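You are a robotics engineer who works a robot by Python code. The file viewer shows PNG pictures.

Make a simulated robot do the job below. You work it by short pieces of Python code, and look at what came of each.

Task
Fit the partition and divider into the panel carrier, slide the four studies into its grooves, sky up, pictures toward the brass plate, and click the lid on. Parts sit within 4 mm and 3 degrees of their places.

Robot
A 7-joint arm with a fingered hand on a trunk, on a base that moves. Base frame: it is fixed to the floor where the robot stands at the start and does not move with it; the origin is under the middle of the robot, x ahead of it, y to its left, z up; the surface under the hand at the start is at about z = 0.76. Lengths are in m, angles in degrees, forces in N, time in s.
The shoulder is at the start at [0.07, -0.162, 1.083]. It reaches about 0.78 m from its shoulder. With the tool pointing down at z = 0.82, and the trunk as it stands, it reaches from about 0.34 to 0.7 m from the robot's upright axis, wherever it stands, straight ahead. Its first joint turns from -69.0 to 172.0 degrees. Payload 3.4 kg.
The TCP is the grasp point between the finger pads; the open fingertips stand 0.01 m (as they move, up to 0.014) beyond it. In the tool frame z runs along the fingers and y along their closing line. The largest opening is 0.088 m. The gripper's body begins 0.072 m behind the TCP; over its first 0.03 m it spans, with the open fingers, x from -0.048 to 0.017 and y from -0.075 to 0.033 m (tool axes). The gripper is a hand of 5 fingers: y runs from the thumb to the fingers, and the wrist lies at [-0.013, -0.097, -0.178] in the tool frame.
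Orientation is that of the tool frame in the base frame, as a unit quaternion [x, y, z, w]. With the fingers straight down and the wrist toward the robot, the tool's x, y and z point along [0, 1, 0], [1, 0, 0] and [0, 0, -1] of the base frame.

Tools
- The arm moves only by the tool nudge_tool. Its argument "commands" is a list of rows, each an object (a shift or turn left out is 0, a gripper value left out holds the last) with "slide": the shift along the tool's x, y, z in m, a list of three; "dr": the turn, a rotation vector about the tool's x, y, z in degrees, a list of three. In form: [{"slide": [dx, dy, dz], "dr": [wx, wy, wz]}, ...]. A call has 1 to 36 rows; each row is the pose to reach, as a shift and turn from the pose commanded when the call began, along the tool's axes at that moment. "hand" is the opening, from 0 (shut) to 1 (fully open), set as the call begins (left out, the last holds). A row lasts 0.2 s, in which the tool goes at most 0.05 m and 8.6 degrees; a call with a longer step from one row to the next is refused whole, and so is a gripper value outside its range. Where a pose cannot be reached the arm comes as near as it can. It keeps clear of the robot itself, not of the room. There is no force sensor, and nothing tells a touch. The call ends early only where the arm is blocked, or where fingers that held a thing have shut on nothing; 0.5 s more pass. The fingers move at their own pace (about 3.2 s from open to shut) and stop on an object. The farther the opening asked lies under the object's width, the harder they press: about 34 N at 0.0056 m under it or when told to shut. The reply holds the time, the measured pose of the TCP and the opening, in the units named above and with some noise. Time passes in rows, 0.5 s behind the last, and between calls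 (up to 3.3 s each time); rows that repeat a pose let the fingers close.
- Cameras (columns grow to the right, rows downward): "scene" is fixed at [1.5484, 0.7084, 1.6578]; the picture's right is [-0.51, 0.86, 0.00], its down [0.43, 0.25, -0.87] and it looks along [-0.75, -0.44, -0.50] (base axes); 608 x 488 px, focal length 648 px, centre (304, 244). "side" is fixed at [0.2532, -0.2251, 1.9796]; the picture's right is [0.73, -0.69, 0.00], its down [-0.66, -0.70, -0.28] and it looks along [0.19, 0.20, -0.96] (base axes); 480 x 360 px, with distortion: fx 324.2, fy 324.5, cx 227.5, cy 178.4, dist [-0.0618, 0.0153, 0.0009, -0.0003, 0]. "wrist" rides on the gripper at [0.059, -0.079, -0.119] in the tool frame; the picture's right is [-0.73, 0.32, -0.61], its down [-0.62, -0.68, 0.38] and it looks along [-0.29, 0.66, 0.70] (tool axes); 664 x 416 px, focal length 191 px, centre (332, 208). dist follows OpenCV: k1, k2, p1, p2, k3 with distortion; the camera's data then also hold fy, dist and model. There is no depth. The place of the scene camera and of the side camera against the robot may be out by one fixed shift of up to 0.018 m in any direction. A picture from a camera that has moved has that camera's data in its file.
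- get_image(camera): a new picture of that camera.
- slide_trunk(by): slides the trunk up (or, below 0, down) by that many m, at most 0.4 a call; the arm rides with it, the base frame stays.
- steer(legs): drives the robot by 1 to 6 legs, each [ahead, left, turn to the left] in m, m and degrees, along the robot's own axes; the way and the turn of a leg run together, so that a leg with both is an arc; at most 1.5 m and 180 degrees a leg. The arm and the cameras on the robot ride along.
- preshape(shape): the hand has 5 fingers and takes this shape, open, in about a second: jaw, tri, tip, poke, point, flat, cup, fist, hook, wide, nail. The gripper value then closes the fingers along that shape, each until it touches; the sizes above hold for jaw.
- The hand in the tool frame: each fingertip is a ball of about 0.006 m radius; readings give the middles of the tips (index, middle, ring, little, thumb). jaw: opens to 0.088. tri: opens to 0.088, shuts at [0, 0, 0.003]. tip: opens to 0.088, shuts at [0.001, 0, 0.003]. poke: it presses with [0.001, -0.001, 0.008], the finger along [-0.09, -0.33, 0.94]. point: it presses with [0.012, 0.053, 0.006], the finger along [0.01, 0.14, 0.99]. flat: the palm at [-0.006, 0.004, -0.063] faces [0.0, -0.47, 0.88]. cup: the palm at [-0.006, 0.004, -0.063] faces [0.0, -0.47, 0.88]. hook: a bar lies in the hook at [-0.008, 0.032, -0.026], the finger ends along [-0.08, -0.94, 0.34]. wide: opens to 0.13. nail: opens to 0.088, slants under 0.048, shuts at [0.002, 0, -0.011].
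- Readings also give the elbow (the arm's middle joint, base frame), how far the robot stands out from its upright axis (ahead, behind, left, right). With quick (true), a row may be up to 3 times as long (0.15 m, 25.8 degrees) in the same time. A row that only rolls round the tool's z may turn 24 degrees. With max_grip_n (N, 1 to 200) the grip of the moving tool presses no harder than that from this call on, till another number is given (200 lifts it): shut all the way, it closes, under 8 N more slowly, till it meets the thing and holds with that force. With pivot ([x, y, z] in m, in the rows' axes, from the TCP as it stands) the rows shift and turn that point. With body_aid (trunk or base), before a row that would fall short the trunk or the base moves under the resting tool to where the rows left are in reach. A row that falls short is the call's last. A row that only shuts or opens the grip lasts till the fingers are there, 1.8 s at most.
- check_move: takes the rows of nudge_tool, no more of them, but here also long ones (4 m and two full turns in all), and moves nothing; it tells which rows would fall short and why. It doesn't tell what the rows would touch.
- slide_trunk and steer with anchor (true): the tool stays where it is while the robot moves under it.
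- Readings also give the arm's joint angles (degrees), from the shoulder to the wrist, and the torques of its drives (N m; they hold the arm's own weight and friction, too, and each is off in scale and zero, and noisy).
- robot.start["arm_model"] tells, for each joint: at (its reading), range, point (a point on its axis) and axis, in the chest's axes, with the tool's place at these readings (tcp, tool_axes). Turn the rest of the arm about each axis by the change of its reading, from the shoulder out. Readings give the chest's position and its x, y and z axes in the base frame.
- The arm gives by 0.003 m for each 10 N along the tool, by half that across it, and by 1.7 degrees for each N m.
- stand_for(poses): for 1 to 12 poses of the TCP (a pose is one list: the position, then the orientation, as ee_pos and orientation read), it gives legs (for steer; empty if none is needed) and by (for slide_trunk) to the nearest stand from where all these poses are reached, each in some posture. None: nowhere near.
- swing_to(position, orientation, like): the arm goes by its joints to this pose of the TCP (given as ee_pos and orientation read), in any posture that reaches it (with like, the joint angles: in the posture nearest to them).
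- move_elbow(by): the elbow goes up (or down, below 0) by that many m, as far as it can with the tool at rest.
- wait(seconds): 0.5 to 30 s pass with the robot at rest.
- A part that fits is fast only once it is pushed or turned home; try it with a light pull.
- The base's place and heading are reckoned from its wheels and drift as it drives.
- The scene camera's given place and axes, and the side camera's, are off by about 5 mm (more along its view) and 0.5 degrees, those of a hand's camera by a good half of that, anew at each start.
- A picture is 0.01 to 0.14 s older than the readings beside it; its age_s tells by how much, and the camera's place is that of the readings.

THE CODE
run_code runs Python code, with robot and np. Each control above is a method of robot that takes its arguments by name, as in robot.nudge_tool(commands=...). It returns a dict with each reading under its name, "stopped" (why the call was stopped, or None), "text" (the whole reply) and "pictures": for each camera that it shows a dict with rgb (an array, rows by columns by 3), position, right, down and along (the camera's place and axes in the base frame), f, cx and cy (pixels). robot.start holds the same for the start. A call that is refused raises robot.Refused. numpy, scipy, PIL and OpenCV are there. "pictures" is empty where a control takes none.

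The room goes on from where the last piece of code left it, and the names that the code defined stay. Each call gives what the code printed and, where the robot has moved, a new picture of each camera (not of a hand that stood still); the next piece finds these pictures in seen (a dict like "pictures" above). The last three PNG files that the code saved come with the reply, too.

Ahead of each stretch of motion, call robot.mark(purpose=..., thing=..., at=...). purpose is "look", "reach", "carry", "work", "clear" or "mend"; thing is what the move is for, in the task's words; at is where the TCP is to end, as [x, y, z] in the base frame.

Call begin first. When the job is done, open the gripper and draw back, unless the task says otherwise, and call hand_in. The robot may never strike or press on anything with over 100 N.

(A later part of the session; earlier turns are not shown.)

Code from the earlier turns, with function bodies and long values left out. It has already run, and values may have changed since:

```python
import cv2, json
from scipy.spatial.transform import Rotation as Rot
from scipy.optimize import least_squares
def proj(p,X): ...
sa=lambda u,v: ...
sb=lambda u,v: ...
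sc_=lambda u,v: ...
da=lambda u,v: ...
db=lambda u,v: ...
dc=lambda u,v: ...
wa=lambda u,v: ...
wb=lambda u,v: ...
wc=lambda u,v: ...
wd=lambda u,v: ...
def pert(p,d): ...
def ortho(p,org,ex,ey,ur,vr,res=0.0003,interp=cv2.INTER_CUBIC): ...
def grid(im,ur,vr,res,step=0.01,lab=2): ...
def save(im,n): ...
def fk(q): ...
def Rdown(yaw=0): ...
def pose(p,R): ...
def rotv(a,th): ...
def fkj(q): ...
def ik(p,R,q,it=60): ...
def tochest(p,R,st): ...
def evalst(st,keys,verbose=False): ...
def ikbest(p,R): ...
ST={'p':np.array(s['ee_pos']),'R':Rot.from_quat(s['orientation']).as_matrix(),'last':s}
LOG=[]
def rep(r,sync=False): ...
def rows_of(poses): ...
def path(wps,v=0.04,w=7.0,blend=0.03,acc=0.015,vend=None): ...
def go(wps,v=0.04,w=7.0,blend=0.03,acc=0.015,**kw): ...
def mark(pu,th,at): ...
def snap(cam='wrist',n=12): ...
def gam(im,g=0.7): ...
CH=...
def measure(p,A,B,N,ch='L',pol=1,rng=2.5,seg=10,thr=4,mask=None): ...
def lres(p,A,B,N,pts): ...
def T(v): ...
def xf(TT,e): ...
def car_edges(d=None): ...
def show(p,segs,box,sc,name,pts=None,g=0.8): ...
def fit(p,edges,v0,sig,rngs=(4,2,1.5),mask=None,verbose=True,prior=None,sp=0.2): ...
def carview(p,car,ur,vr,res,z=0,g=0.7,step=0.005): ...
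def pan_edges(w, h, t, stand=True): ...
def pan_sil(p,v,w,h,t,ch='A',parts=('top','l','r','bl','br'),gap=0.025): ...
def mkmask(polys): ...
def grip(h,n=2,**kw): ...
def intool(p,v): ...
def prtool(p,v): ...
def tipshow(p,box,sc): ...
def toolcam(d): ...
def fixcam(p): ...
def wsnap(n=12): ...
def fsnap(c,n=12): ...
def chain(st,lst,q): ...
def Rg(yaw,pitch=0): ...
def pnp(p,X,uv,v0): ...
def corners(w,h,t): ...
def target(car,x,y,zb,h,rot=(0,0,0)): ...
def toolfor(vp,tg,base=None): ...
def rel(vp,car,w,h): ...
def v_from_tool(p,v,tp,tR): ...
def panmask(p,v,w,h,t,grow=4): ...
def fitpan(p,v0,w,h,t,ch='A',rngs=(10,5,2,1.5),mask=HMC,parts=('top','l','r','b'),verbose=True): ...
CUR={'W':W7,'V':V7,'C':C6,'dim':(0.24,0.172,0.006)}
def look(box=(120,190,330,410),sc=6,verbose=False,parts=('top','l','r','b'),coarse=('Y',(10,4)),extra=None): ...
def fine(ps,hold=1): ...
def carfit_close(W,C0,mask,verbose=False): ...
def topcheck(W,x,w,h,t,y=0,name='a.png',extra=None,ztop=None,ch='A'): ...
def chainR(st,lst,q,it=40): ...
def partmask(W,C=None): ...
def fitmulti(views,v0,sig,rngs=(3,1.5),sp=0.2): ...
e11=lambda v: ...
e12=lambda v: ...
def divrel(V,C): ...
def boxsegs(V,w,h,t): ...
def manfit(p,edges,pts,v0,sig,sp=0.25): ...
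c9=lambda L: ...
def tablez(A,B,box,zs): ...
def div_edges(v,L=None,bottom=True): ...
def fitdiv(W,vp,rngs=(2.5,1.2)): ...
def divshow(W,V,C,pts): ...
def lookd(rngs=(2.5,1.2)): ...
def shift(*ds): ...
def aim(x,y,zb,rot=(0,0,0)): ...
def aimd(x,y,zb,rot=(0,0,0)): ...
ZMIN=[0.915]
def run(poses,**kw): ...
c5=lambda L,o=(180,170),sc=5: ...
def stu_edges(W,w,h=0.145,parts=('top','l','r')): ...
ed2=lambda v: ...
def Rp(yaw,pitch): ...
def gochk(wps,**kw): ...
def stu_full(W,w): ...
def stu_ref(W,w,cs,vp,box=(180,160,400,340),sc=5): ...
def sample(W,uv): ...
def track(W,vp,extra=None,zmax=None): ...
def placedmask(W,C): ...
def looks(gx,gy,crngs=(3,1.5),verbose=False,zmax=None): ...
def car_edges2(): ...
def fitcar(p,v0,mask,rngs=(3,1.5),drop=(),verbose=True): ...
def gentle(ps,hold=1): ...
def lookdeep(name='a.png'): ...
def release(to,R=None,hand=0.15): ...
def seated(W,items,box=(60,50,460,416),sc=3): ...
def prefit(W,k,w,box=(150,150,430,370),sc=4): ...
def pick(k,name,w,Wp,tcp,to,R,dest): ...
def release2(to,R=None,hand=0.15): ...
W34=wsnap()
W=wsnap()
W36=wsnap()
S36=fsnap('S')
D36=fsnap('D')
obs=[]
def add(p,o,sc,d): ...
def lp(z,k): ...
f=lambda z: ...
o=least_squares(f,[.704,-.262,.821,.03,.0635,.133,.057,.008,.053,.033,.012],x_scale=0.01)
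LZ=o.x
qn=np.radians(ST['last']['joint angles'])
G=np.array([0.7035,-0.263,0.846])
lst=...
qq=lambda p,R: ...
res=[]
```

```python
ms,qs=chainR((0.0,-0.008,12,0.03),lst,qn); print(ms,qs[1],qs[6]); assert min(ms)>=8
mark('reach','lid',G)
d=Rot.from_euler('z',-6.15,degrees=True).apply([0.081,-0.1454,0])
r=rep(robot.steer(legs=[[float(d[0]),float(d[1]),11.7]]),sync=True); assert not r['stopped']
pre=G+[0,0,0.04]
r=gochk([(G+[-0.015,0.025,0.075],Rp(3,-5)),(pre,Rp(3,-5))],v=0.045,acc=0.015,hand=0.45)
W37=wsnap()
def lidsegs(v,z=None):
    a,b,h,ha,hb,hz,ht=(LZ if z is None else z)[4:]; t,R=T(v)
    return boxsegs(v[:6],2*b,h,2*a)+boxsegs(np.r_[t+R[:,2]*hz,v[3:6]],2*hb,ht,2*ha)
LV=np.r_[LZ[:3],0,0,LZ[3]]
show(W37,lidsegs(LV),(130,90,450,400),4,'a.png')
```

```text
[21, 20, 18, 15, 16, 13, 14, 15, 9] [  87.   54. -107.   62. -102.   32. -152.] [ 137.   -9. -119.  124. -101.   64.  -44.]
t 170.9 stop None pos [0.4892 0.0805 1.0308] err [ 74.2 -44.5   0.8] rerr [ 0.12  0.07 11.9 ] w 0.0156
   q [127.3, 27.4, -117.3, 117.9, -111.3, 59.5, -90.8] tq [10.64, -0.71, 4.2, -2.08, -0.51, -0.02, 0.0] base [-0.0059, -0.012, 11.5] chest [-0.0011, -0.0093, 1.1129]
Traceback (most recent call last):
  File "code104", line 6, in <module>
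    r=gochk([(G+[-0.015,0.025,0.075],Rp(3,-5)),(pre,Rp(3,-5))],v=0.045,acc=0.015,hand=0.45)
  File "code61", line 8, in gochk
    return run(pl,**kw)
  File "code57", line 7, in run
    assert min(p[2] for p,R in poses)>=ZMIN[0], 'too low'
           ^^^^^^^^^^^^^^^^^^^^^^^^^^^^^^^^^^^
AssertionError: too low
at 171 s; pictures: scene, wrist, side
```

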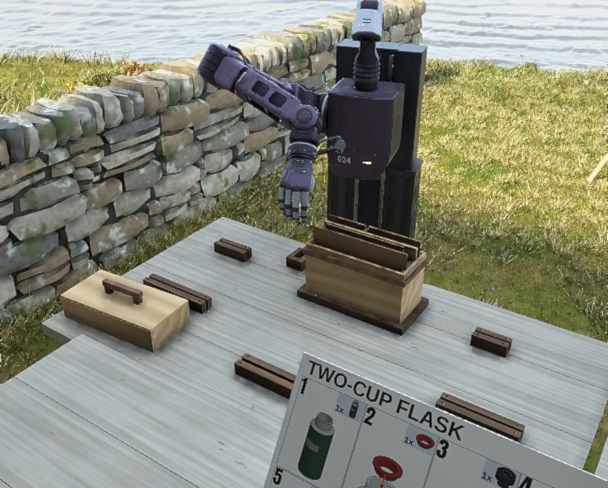

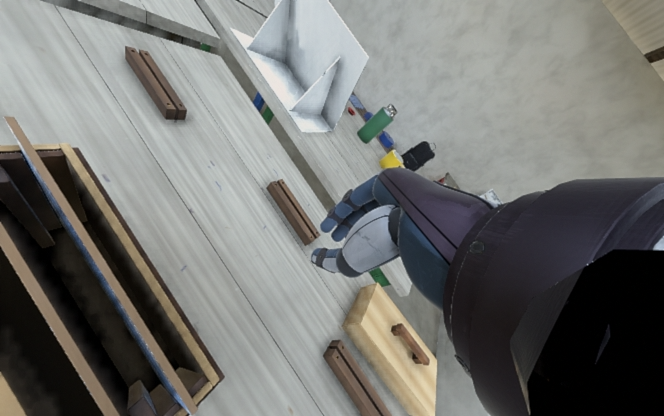

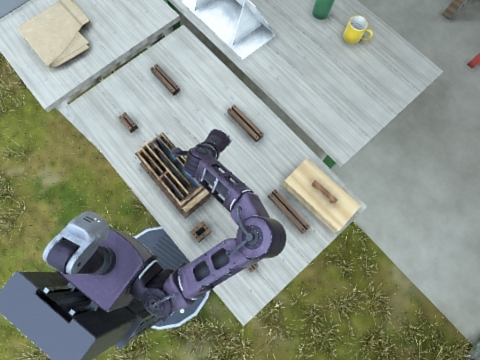

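```python
W36b=wsnap()
ZMIN[0]=0.84
r=gochk([(G+[-0.015,0.025,0.075],Rp(3,-5)),(pre,Rp(3,-5))],v=0.045,acc=0.015,hand=0.45)
W37=wsnap()
def lidsegs(v,z=None):
    a,b,h,ha,hb,hz,ht=(LZ if z is None else z)[4:]; t,R=T(v)
    return boxsegs(v[:6],2*b,h,2*a)+boxsegs(np.r_[t+R[:,2]*hz,v[3:6]],2*hb,ht,2*ha)
LV=np.r_[LZ[:3],0,0,LZ[3]]
show(W37,lidsegs(LV),(130,70,460,416),4,'a.png')
```

```text
t 174.1 stop None pos [ 0.704  -0.2646  0.8855] err [ 0.5 -1.6 -0.5] rerr [ 0.11 -0.11  0.09] w 0.0387
   q [100.1, 52.8, -122.7, 65.4, -95.2, 31.6, -148.8] tq [11.67, -2.03, 4.31, -1.5, -0.17, -0.45, 0.02] base [-0.0059, -0.012, 11.5] chest [0.0, -0.0117, 1.1136]
at 174 s; pictures: scene, wrist, side, a.png
```

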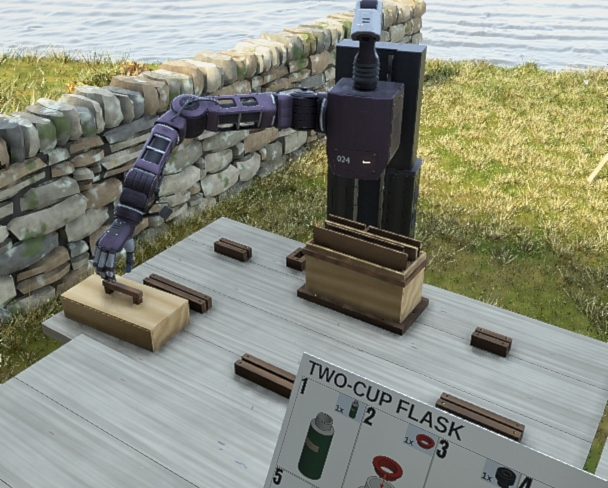

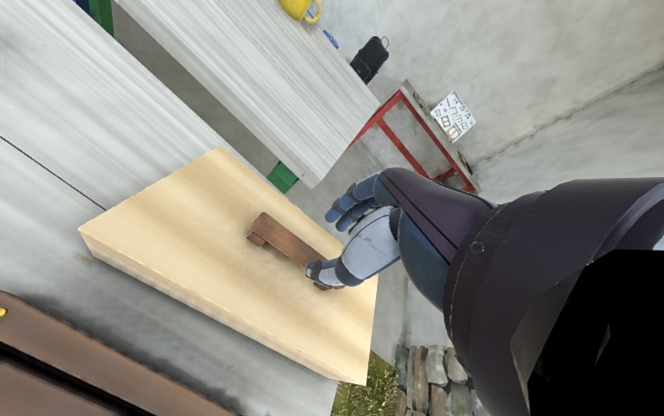

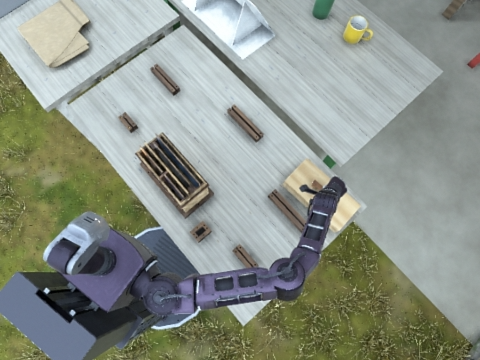

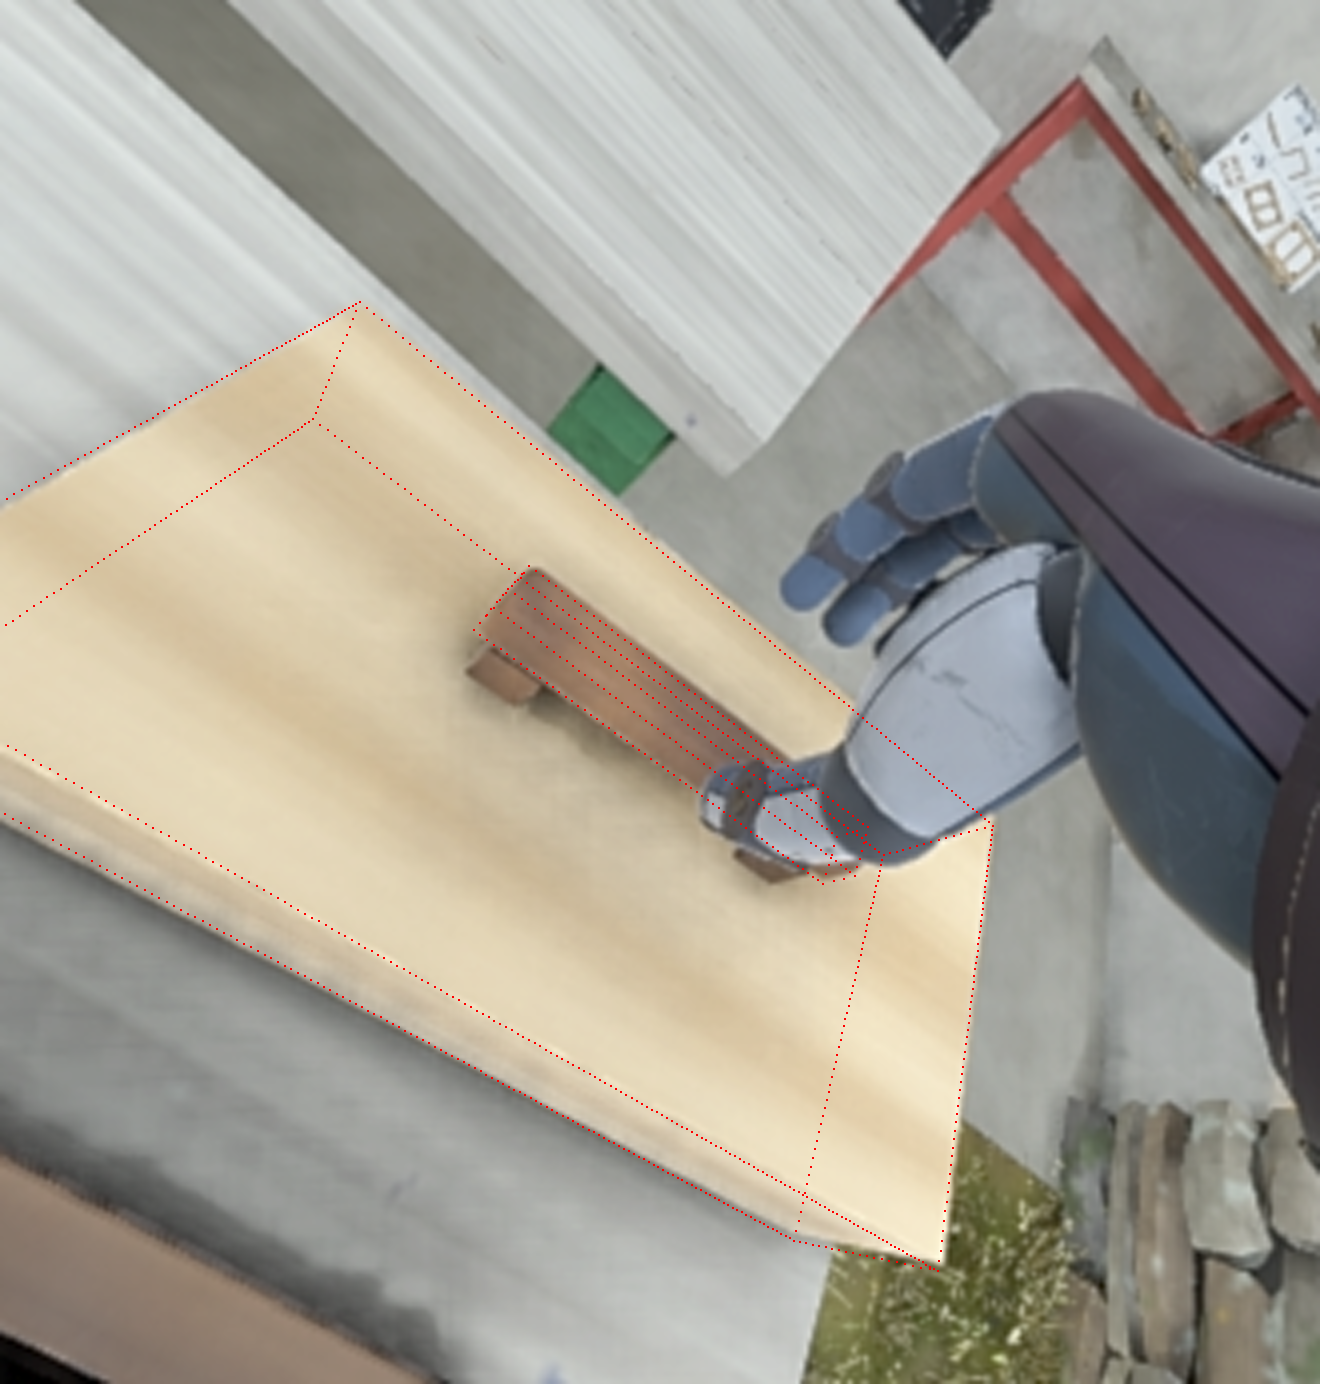

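```python
print(CH)
def lid_edges(a,b,h,handle=True):
    ha,hb,hz,ht=LZ[7:]
    e={'left':((-a+.004,b,0),(a-.004,b,0),(0,1,0),'Y',-1),'far':((a,b-.005,0),(a,-b+.005,0),(1,0,0),'Y',-1),'right':((-a+.004,-b,0),(a-.004,-b,0),(0,-1,0),'A',-1),
       'nb':((-a,b-.005,-h),(-a,-b+.005,-h),(-1,0,0),'A',-1),'vl':((-a,b,-.003),(-a,b,-h+.004),(0,1,0),'Y',-1),'vr':((-a,-b,-.004),(-a,-b,-h+.004),(0,-1,0),'A',-1)}
    return e
def polymask(pts):
    m=np.zeros((416,664),np.uint8); cv2.fillPoly(m,[np.array(pts,np.int32)],1); return m
HMO=polymask([(298,262),(335,250),(318,215),(350,178),(390,160),(664,170),(664,416),(440,416),(440,320),(400,268),(355,295),(305,292)])
ed=lambda v:dict(lid_edges(*v[6:9]),nt=((-v[6],v[7]-.005,0),(-v[6],-v[7]+.005,0),(-1,0,0),'L',-1))
v,MM=fitmulti([(W37,ed,HMO)],np.r_[LV,LZ[4:7]],[.003,.003,.0007,.003,.003,.02,.002,.002,.002],rngs=(3,1.5))
LV9=v
show(W37,boxsegs(v[:6],2*v[7],v[8],2*v[6]),(65,130,400,400),4,'a.png',np.vstack(list(MM[0].values())))
show(W37,[],(70,200,170,300),10,'b.png',g=1.3)
```

```text
{'L': array([0.3 , 0.55, 0.15]), 'Y': array([ 1.,  0., -1.]), 'B': array([0., 0., 1.]), 'R': array([1., 0., 0.]), 'G': array([0., 1., 0.]), 'RG': array([ 2.09 , -1.835,  0.045])}
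  left n19 0.00/0.09; far n15 -0.01/0.07; right n12 -0.01/0.06; nb n31 0.02/0.10; vl n3 -0.97/0.24; vr n4 -0.09/0.06; nt n38 0.01/0.31
  pos [ 0.7047 -0.2636  0.8211] zyx [ 2.43 -0.15 -0.2 ] extra [0.0642 0.1332 0.0601] sd [0.37 0.28 0.66 1.93 1.35 0.4  0.25 0.5  0.68]
at 174 s; pictures: a.png, b.png
```

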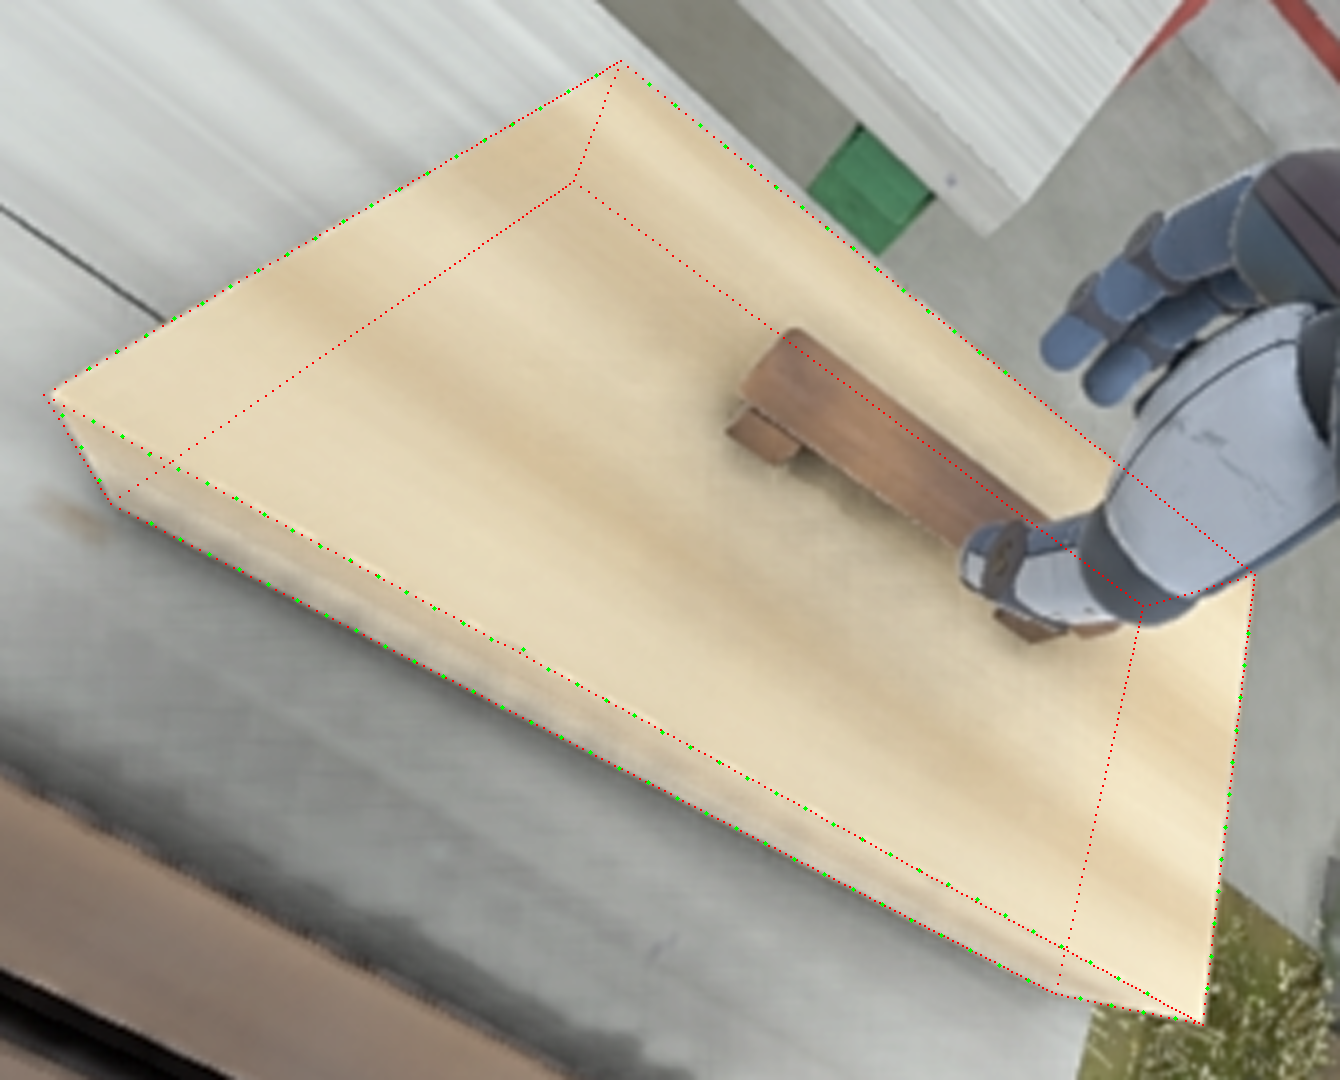

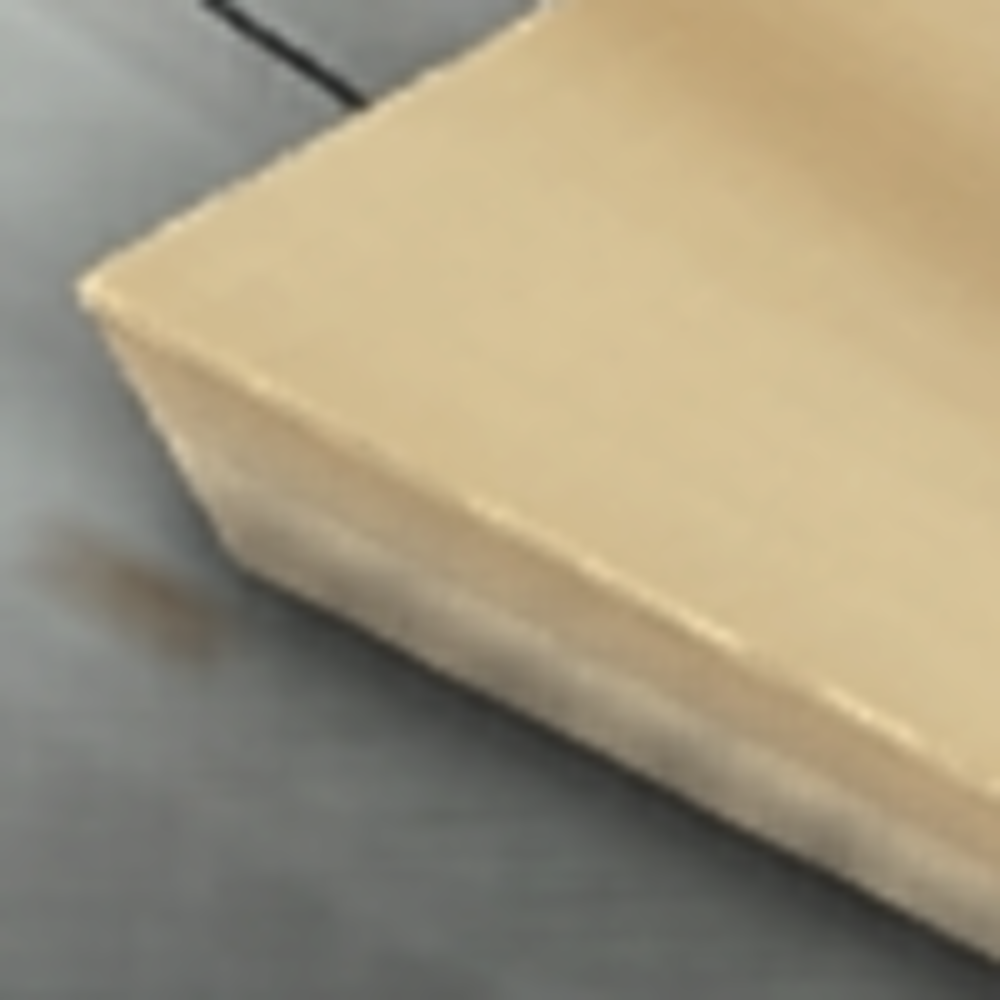

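```python
G=np.array([0.7042,-0.2628,0.8465]); mark('reach','lid',G)
r=gochk([(G,Rp(5,-5))],v=0.02,acc=0.01); assert not r['stopped']
r=grip(0,1); W38=wsnap()
LD=np.array([0.0639,0.1333,0.059])
show(W38,lidsegs(LV9[:6],np.r_[0,0,0,0,LD,LZ[7:]]),(30,70,460,416),3,'a.png')
S38=fsnap('S'); show(S38,[],(50,225,200,360),8,'b.png')
```

```text
t 175.5 stop None pos [ 0.7047 -0.2639  0.8457] err [ 0.5 -1.1 -0.8] rerr [ 0.11 -0.19  0.19] w 0.0387
   q [93.8, 51.4, -121.4, 61.7, -93.1, 26.2, -152.7] tq [12.16, -0.31, 4.09, -1.59, -0.11, -0.49, 0.02] base [-0.0059, -0.012, 11.5] chest [0.0001, -0.0116, 1.1137]
t 178.1 stop None pos [ 0.7035 -0.2647  0.8457] err [-0.7 -1.9 -0.8] rerr [ 0.11 -0.19  0.12] w 0.0069
   q [93.8, 51.6, -121.4, 61.9, -93.0, 26.2, -152.9] tq [14.0, -0.31, 4.46, -1.52, -0.22, -0.67, 0.07] base [-0.0059, -0.012, 11.5] chest [0.0005, -0.0118, 1.1136]
   tips [[0.0047, 0.0094, 0.003], [-0.0078, 0.009, 0.0024], [-0.0232, 0.0074, -0.0005], [-0.0351, 0.0057, -0.0106], [0.0026, -0.0121, 0.0012]]
at 178 s; pictures: scene, wrist, side, a.png, b.png
```

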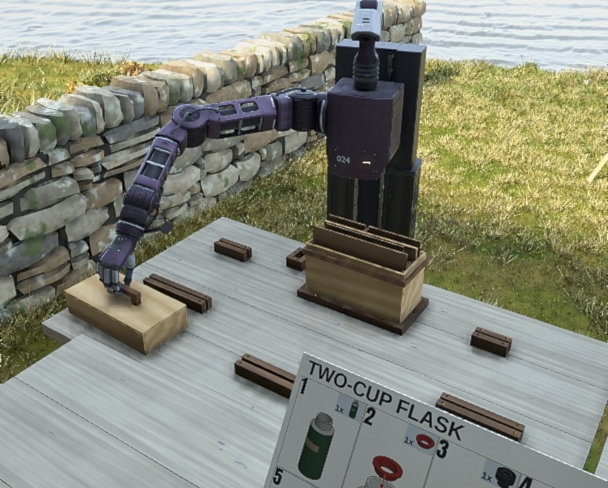

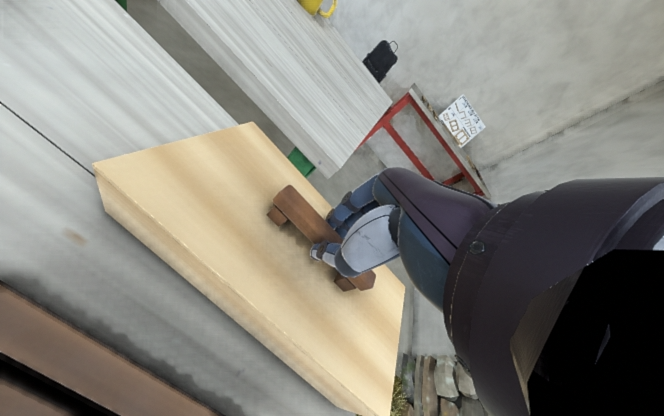

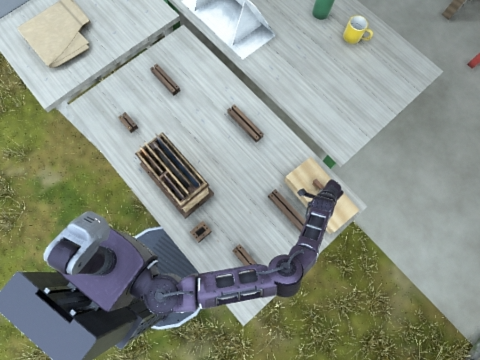

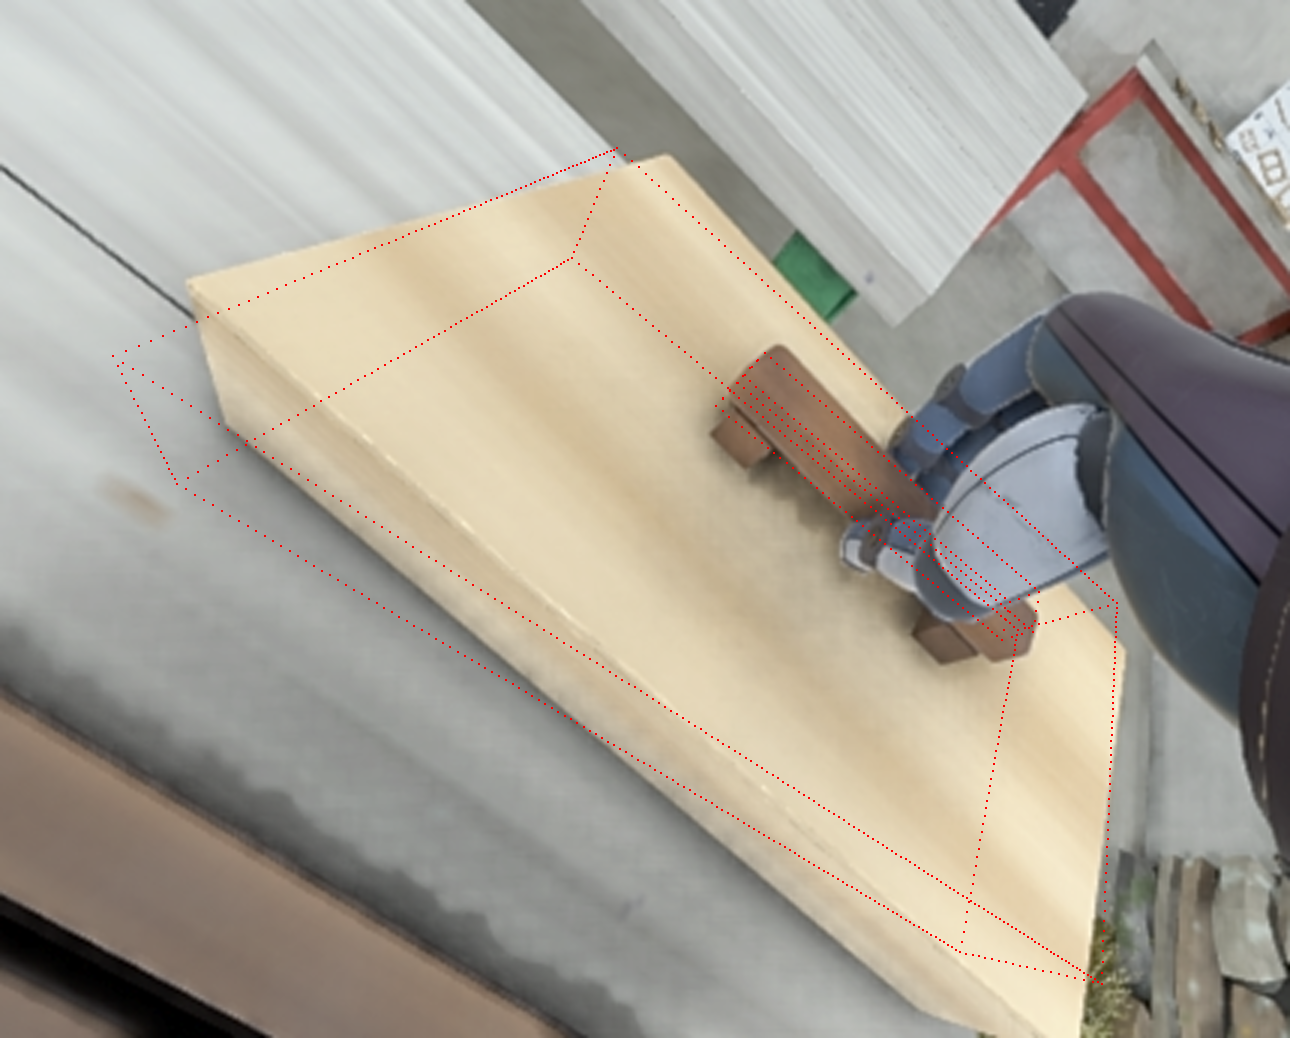

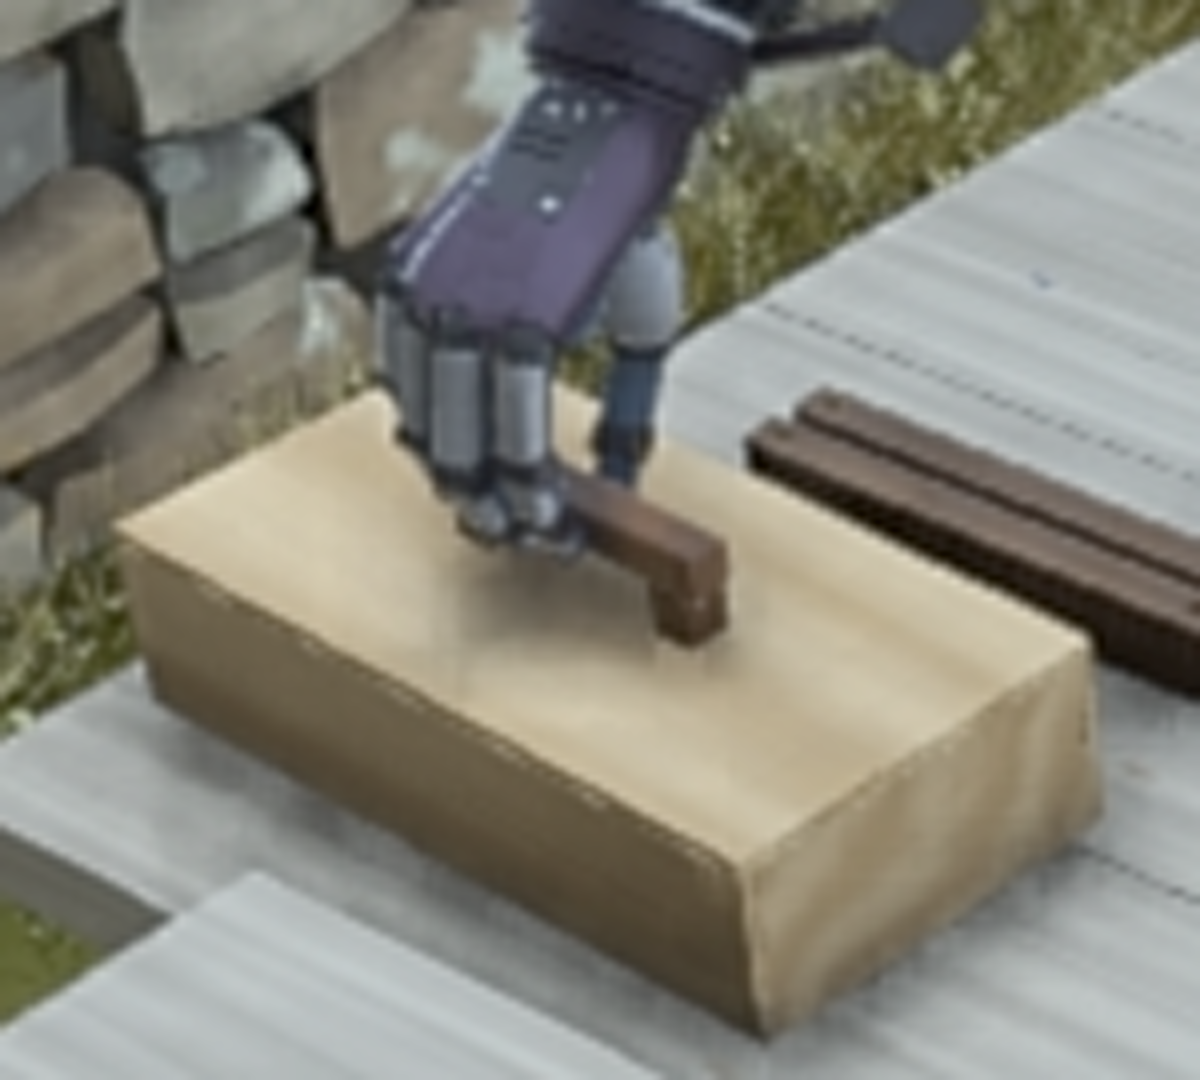

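```python
HML=polymask([(305,245),(320,210),(345,185),(390,160),(664,170),(664,416),(440,416),(440,320),(402,266),(380,295),(335,297)])
def lidcorn(k): return np.array([k[0]*LD[0],k[1]*LD[1],-k[2]*LD[2]])
def lidfit(W,v0,rngs=(4,2,1.2),sig=[.004,.004,.004,.05,.05,.05],drop=()):
    a,b,h=LD
    E=dict(lid_edges(a,b,h),nt=((-a,b-.005,-0.0003),(-a,-b+.005,-0.0003),(-1,0,0),'L',-1))
    E={k:e[:3]+('A',-1) if k!='nt' else e for k,e in E.items() if k not in drop}
    v,MM=fitmulti([(W,lambda v:E,HML)],v0,sig,rngs=rngs); prtool(W,v); return v,MM[0]
v=pnp(W38,np.array([lidcorn(k) for k in [(-1,1,0),(1,1,0),(1,-1,0),(-1,1,1),(-1,-1,1)]]),np.array(c5([(185,279),(670,153),(1127,652),(226,425),(915,1006)],(30,70),3)),LV9[:6])
V38,M=lidfit(W38,v,(2,1.2))
to=np.array([0.43,0.14,1.075]); dest=[0.35,0.167,0.981]
mark('carry','lid',dest)
wps=[(ST['p']+[0,0,0.07],None),(np.array([0.55,-0.03,1.05]),Rp(8,-5)),(to,Rp(9,-5))]
cm=robot.check_move(commands=rows_of(path(wps+[([0.35,0.167,1.045],Rp(10,-5)),([0.35,0.167,0.965],Rp(10,-5))],v=0.04))); print(cm['text'][:300]); assert 'every row' in cm['text']
r=gochk(wps,v=0.035,acc=0.006,blend=0.04); print(r['fingertips'])
W39=wsnap(); vp=v_from_tool(W38,V38,W39['tp'],W39['tR'])
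show(W39,boxsegs(vp,2*LD[1],LD[2],2*LD[0]),(0,70,460,416),3,'a.png')
```

```text
pnp rms 1.15
  left n19 0.04/0.28; far n14 0.14/0.25; right n15 -0.05/0.15; nb n37 0.04/0.03; vl n4 -0.77/0.68; vr n1 -0.73/0.00; nt n41 -0.05/0.32
  pos [ 0.7026 -0.2645  0.8221] zyx [-4.88  0.24  0.48] extra [] sd [0.03 0.1  0.05 0.93 0.45 0.33]
  in hand (x fwd,y left,z up) mm [ -2.59   0.02 -24.09] deg [ -0.07   5.36 -10.03]
every row is in reach
fingertips at the last pose, as now bent (base frame): [[0.358, 0.173, 0.962], [0.36, 0.16, 0.962], [0.359, 0.145, 0.965], [0.36, 0.133, 0.976], [0.337, 0.168, 0.961]]
t 183.9 stop None pos [0.4293 0.1378 1.0732] err [-0.7 -2.2 -1.8] rerr [-0.05 -0.04 -0.32] w 0.0067
   q [138.6, 9.5, -114.4, 112.2, -92.4, 67.9, -76.0] tq [10.3, 2.5, 3.8, -3.61, -0.7, 0.2, 0.0] base [-0.0059, -0.012, 11.5] chest [-0.0004, -0.0108, 1.1124]
[[0.0047, 0.0094, 0.003], [-0.009, 0.0099, 0.0033], [-0.0232, 0.0074, -0.0005], [-0.0358, 0.0049, -0.0111], [0.0012, -0.0132, 0.0022]]
at 184 s; pictures: scene, wrist, side, a.png
```

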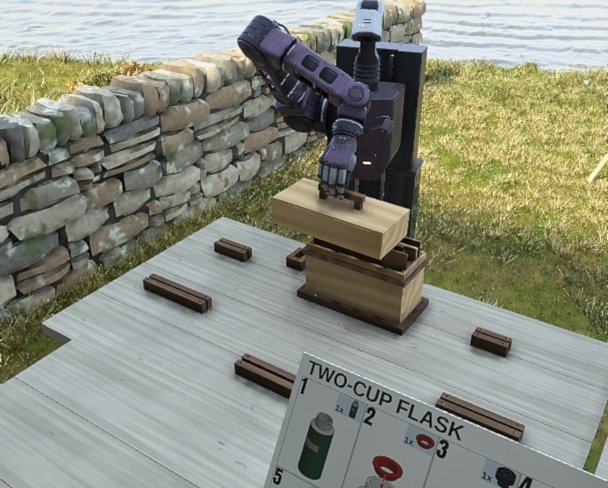

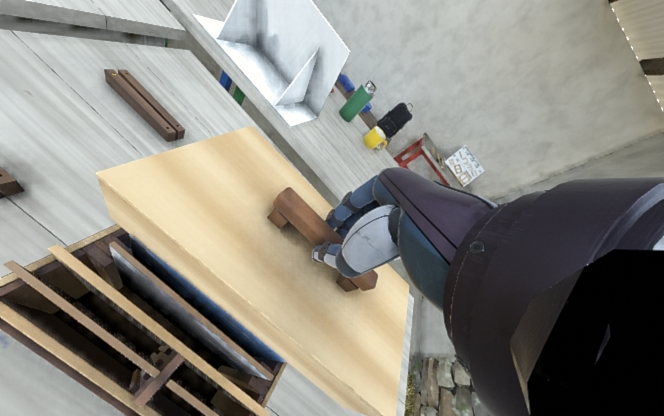

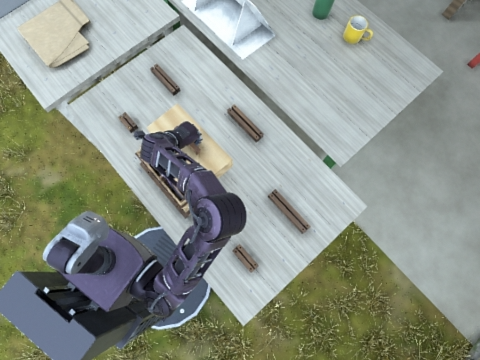

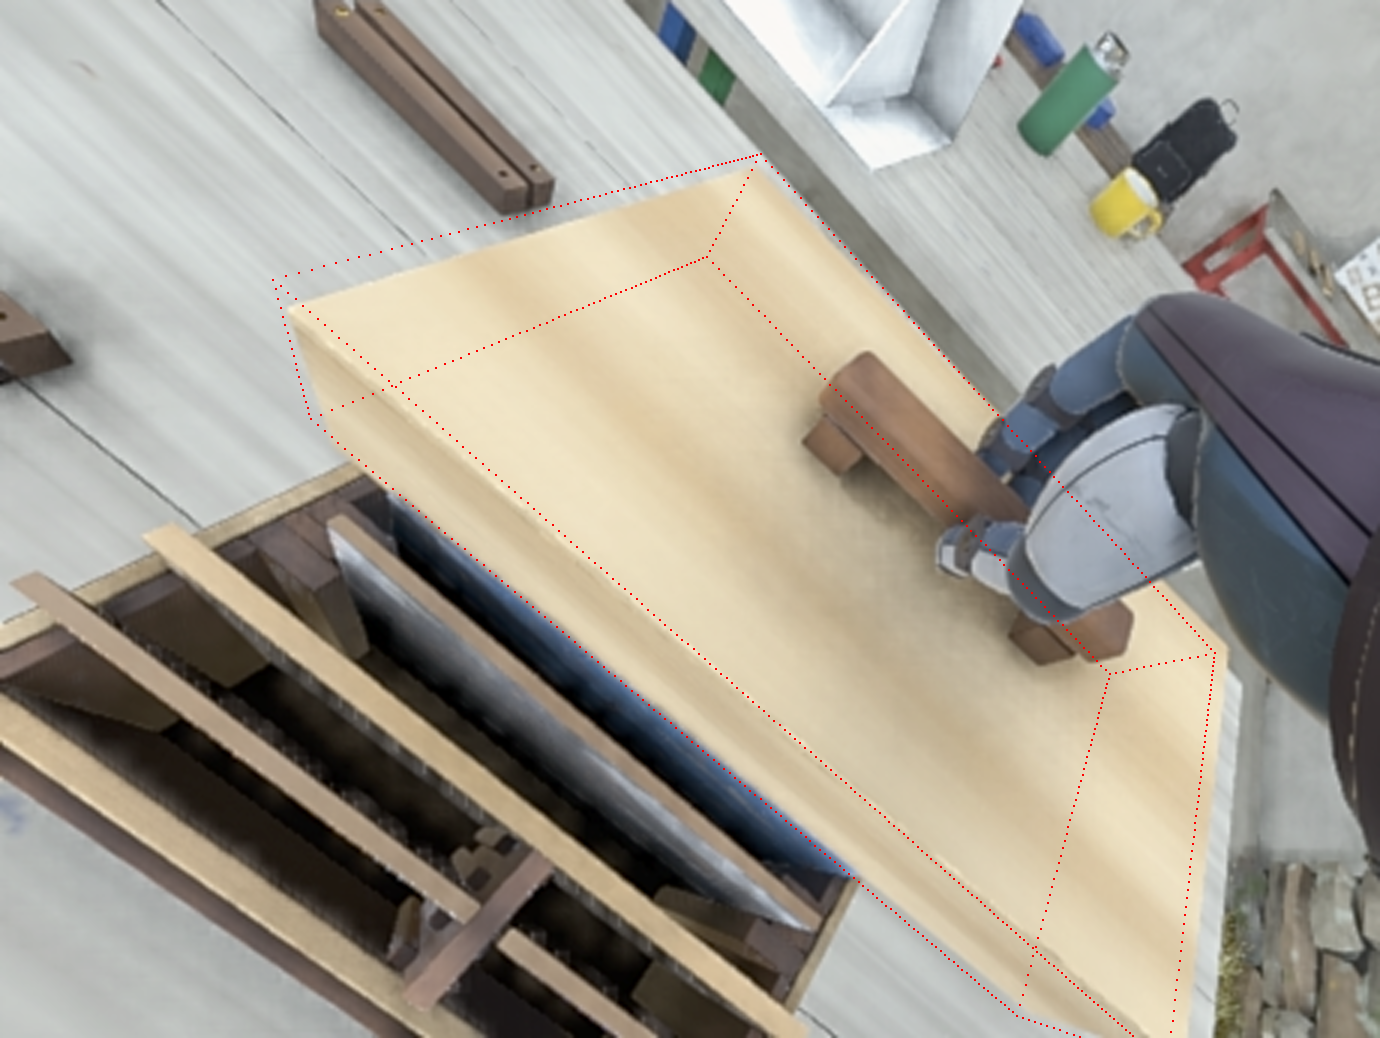

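```python
v=pnp(W39,np.array([lidcorn(k) for k in [(-1,1,0),(1,1,0),(1,-1,0),(-1,1,1)]]),np.array(c5([(285,309),(757,165),(1228,647),(328,440)],(0,70),3)),vp)
V39,M=lidfit(W39,v,(3,2,1.2))
def lidmask(W,V,d=5):
    P=np.vstack([np.array(s) for s in boxsegs(V,2*LD[1],LD[2],2*LD[0])]); m=np.zeros((416,664),np.uint8)
    cv2.fillConvexPoly(m,cv2.convexHull(proj(W,P).astype(np.int32)),1); return cv2.dilate(m,np.ones((d,d),np.uint8))
C39,MC,E=fitcar(W39,CUR['C'],lidmask(W39,V39)|placedmask(W39,CUR['C']),rngs=(4,2,1.5))
C39,MC,E=fitcar(W39,C39,lidmask(W39,V39)|placedmask(W39,C39),rngs=(1.5,))
show(W39,boxsegs(V39,2*LD[1],LD[2],2*LD[0])+E,(0,110,440,416),3,'a.png',np.vstack(list(M.values())+list(MC.values())))
WA,CA=CUR['W'],CUR['C'].copy()
show(WA,[],(40,200,320,416),5,'b.png'); show(W,[],(20,100,320,416),4,'c.png'); WB=W
```

```text
pnp rms 0.23
  left n19 0.01/0.31; far n12 0.05/0.47; right n15 0.02/0.24; nb n35 -0.00/0.23; vl n4 -0.59/0.31; vr n1 -1.10/0.00; nt n40 0.01/0.38
  pos [0.4281 0.1341 1.0504] zyx [-0.54 -0.57 -0.2 ] extra [] sd [0.03 0.13 0.07 1.24 0.53 0.42]
  in hand (x fwd,y left,z up) mm [ -3.35  -4.37 -23.07] deg [-0.63  4.54 -9.29]
  near_in1 n1 -0.07/0.00; near_in2 n14 -0.02/0.07; l_in0 n1 0.05/0.00; l_in3 n1 0.37/0.00; l_out3 n1 -0.31/0.00; l_in4 n1 0.07/0.00; l_out4 n1 -0.20/0.00; l_in5 n2 0.08/0.02; l_out5 n2 -0.09/0.03; l_in6 n1 0.16/0.00; l_out6 n1 -0.21/0.00; r_in5 n1 0.60/0.00; r_out5 n1 -0.16/0.00; r_out6 n1 -0.24/0.00
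  pos [0.349  0.1649 0.9085] rot [-0.01  0.01 -1.99] extra [] sd [0.06 0.15 0.25] [0.11 0.11 0.05] []
  near_in1 n1 -0.07/0.00; near_in2 n14 -0.02/0.07; l_in0 n1 0.05/0.00; l_in3 n1 0.37/0.00; l_out3 n1 -0.31/0.00; l_in4 n1 0.06/0.00; l_out4 n1 -0.20/0.00; l_in5 n2 0.08/0.02; l_out5 n2 -0.09/0.03; l_in6 n1 0.15/0.00; l_out6 n1 -0.22/0.00; r_out5 n1 -0.04/0.00; r_out6 n1 -0.13/0.00
  pos [0.349  0.1649 0.9083] rot [-0.01  0.01 -1.99] extra [] sd [0.06 0.15 0.25] [0.11 0.11 0.05] []
at 184 s; pictures: a.png, b.png, c.png
```

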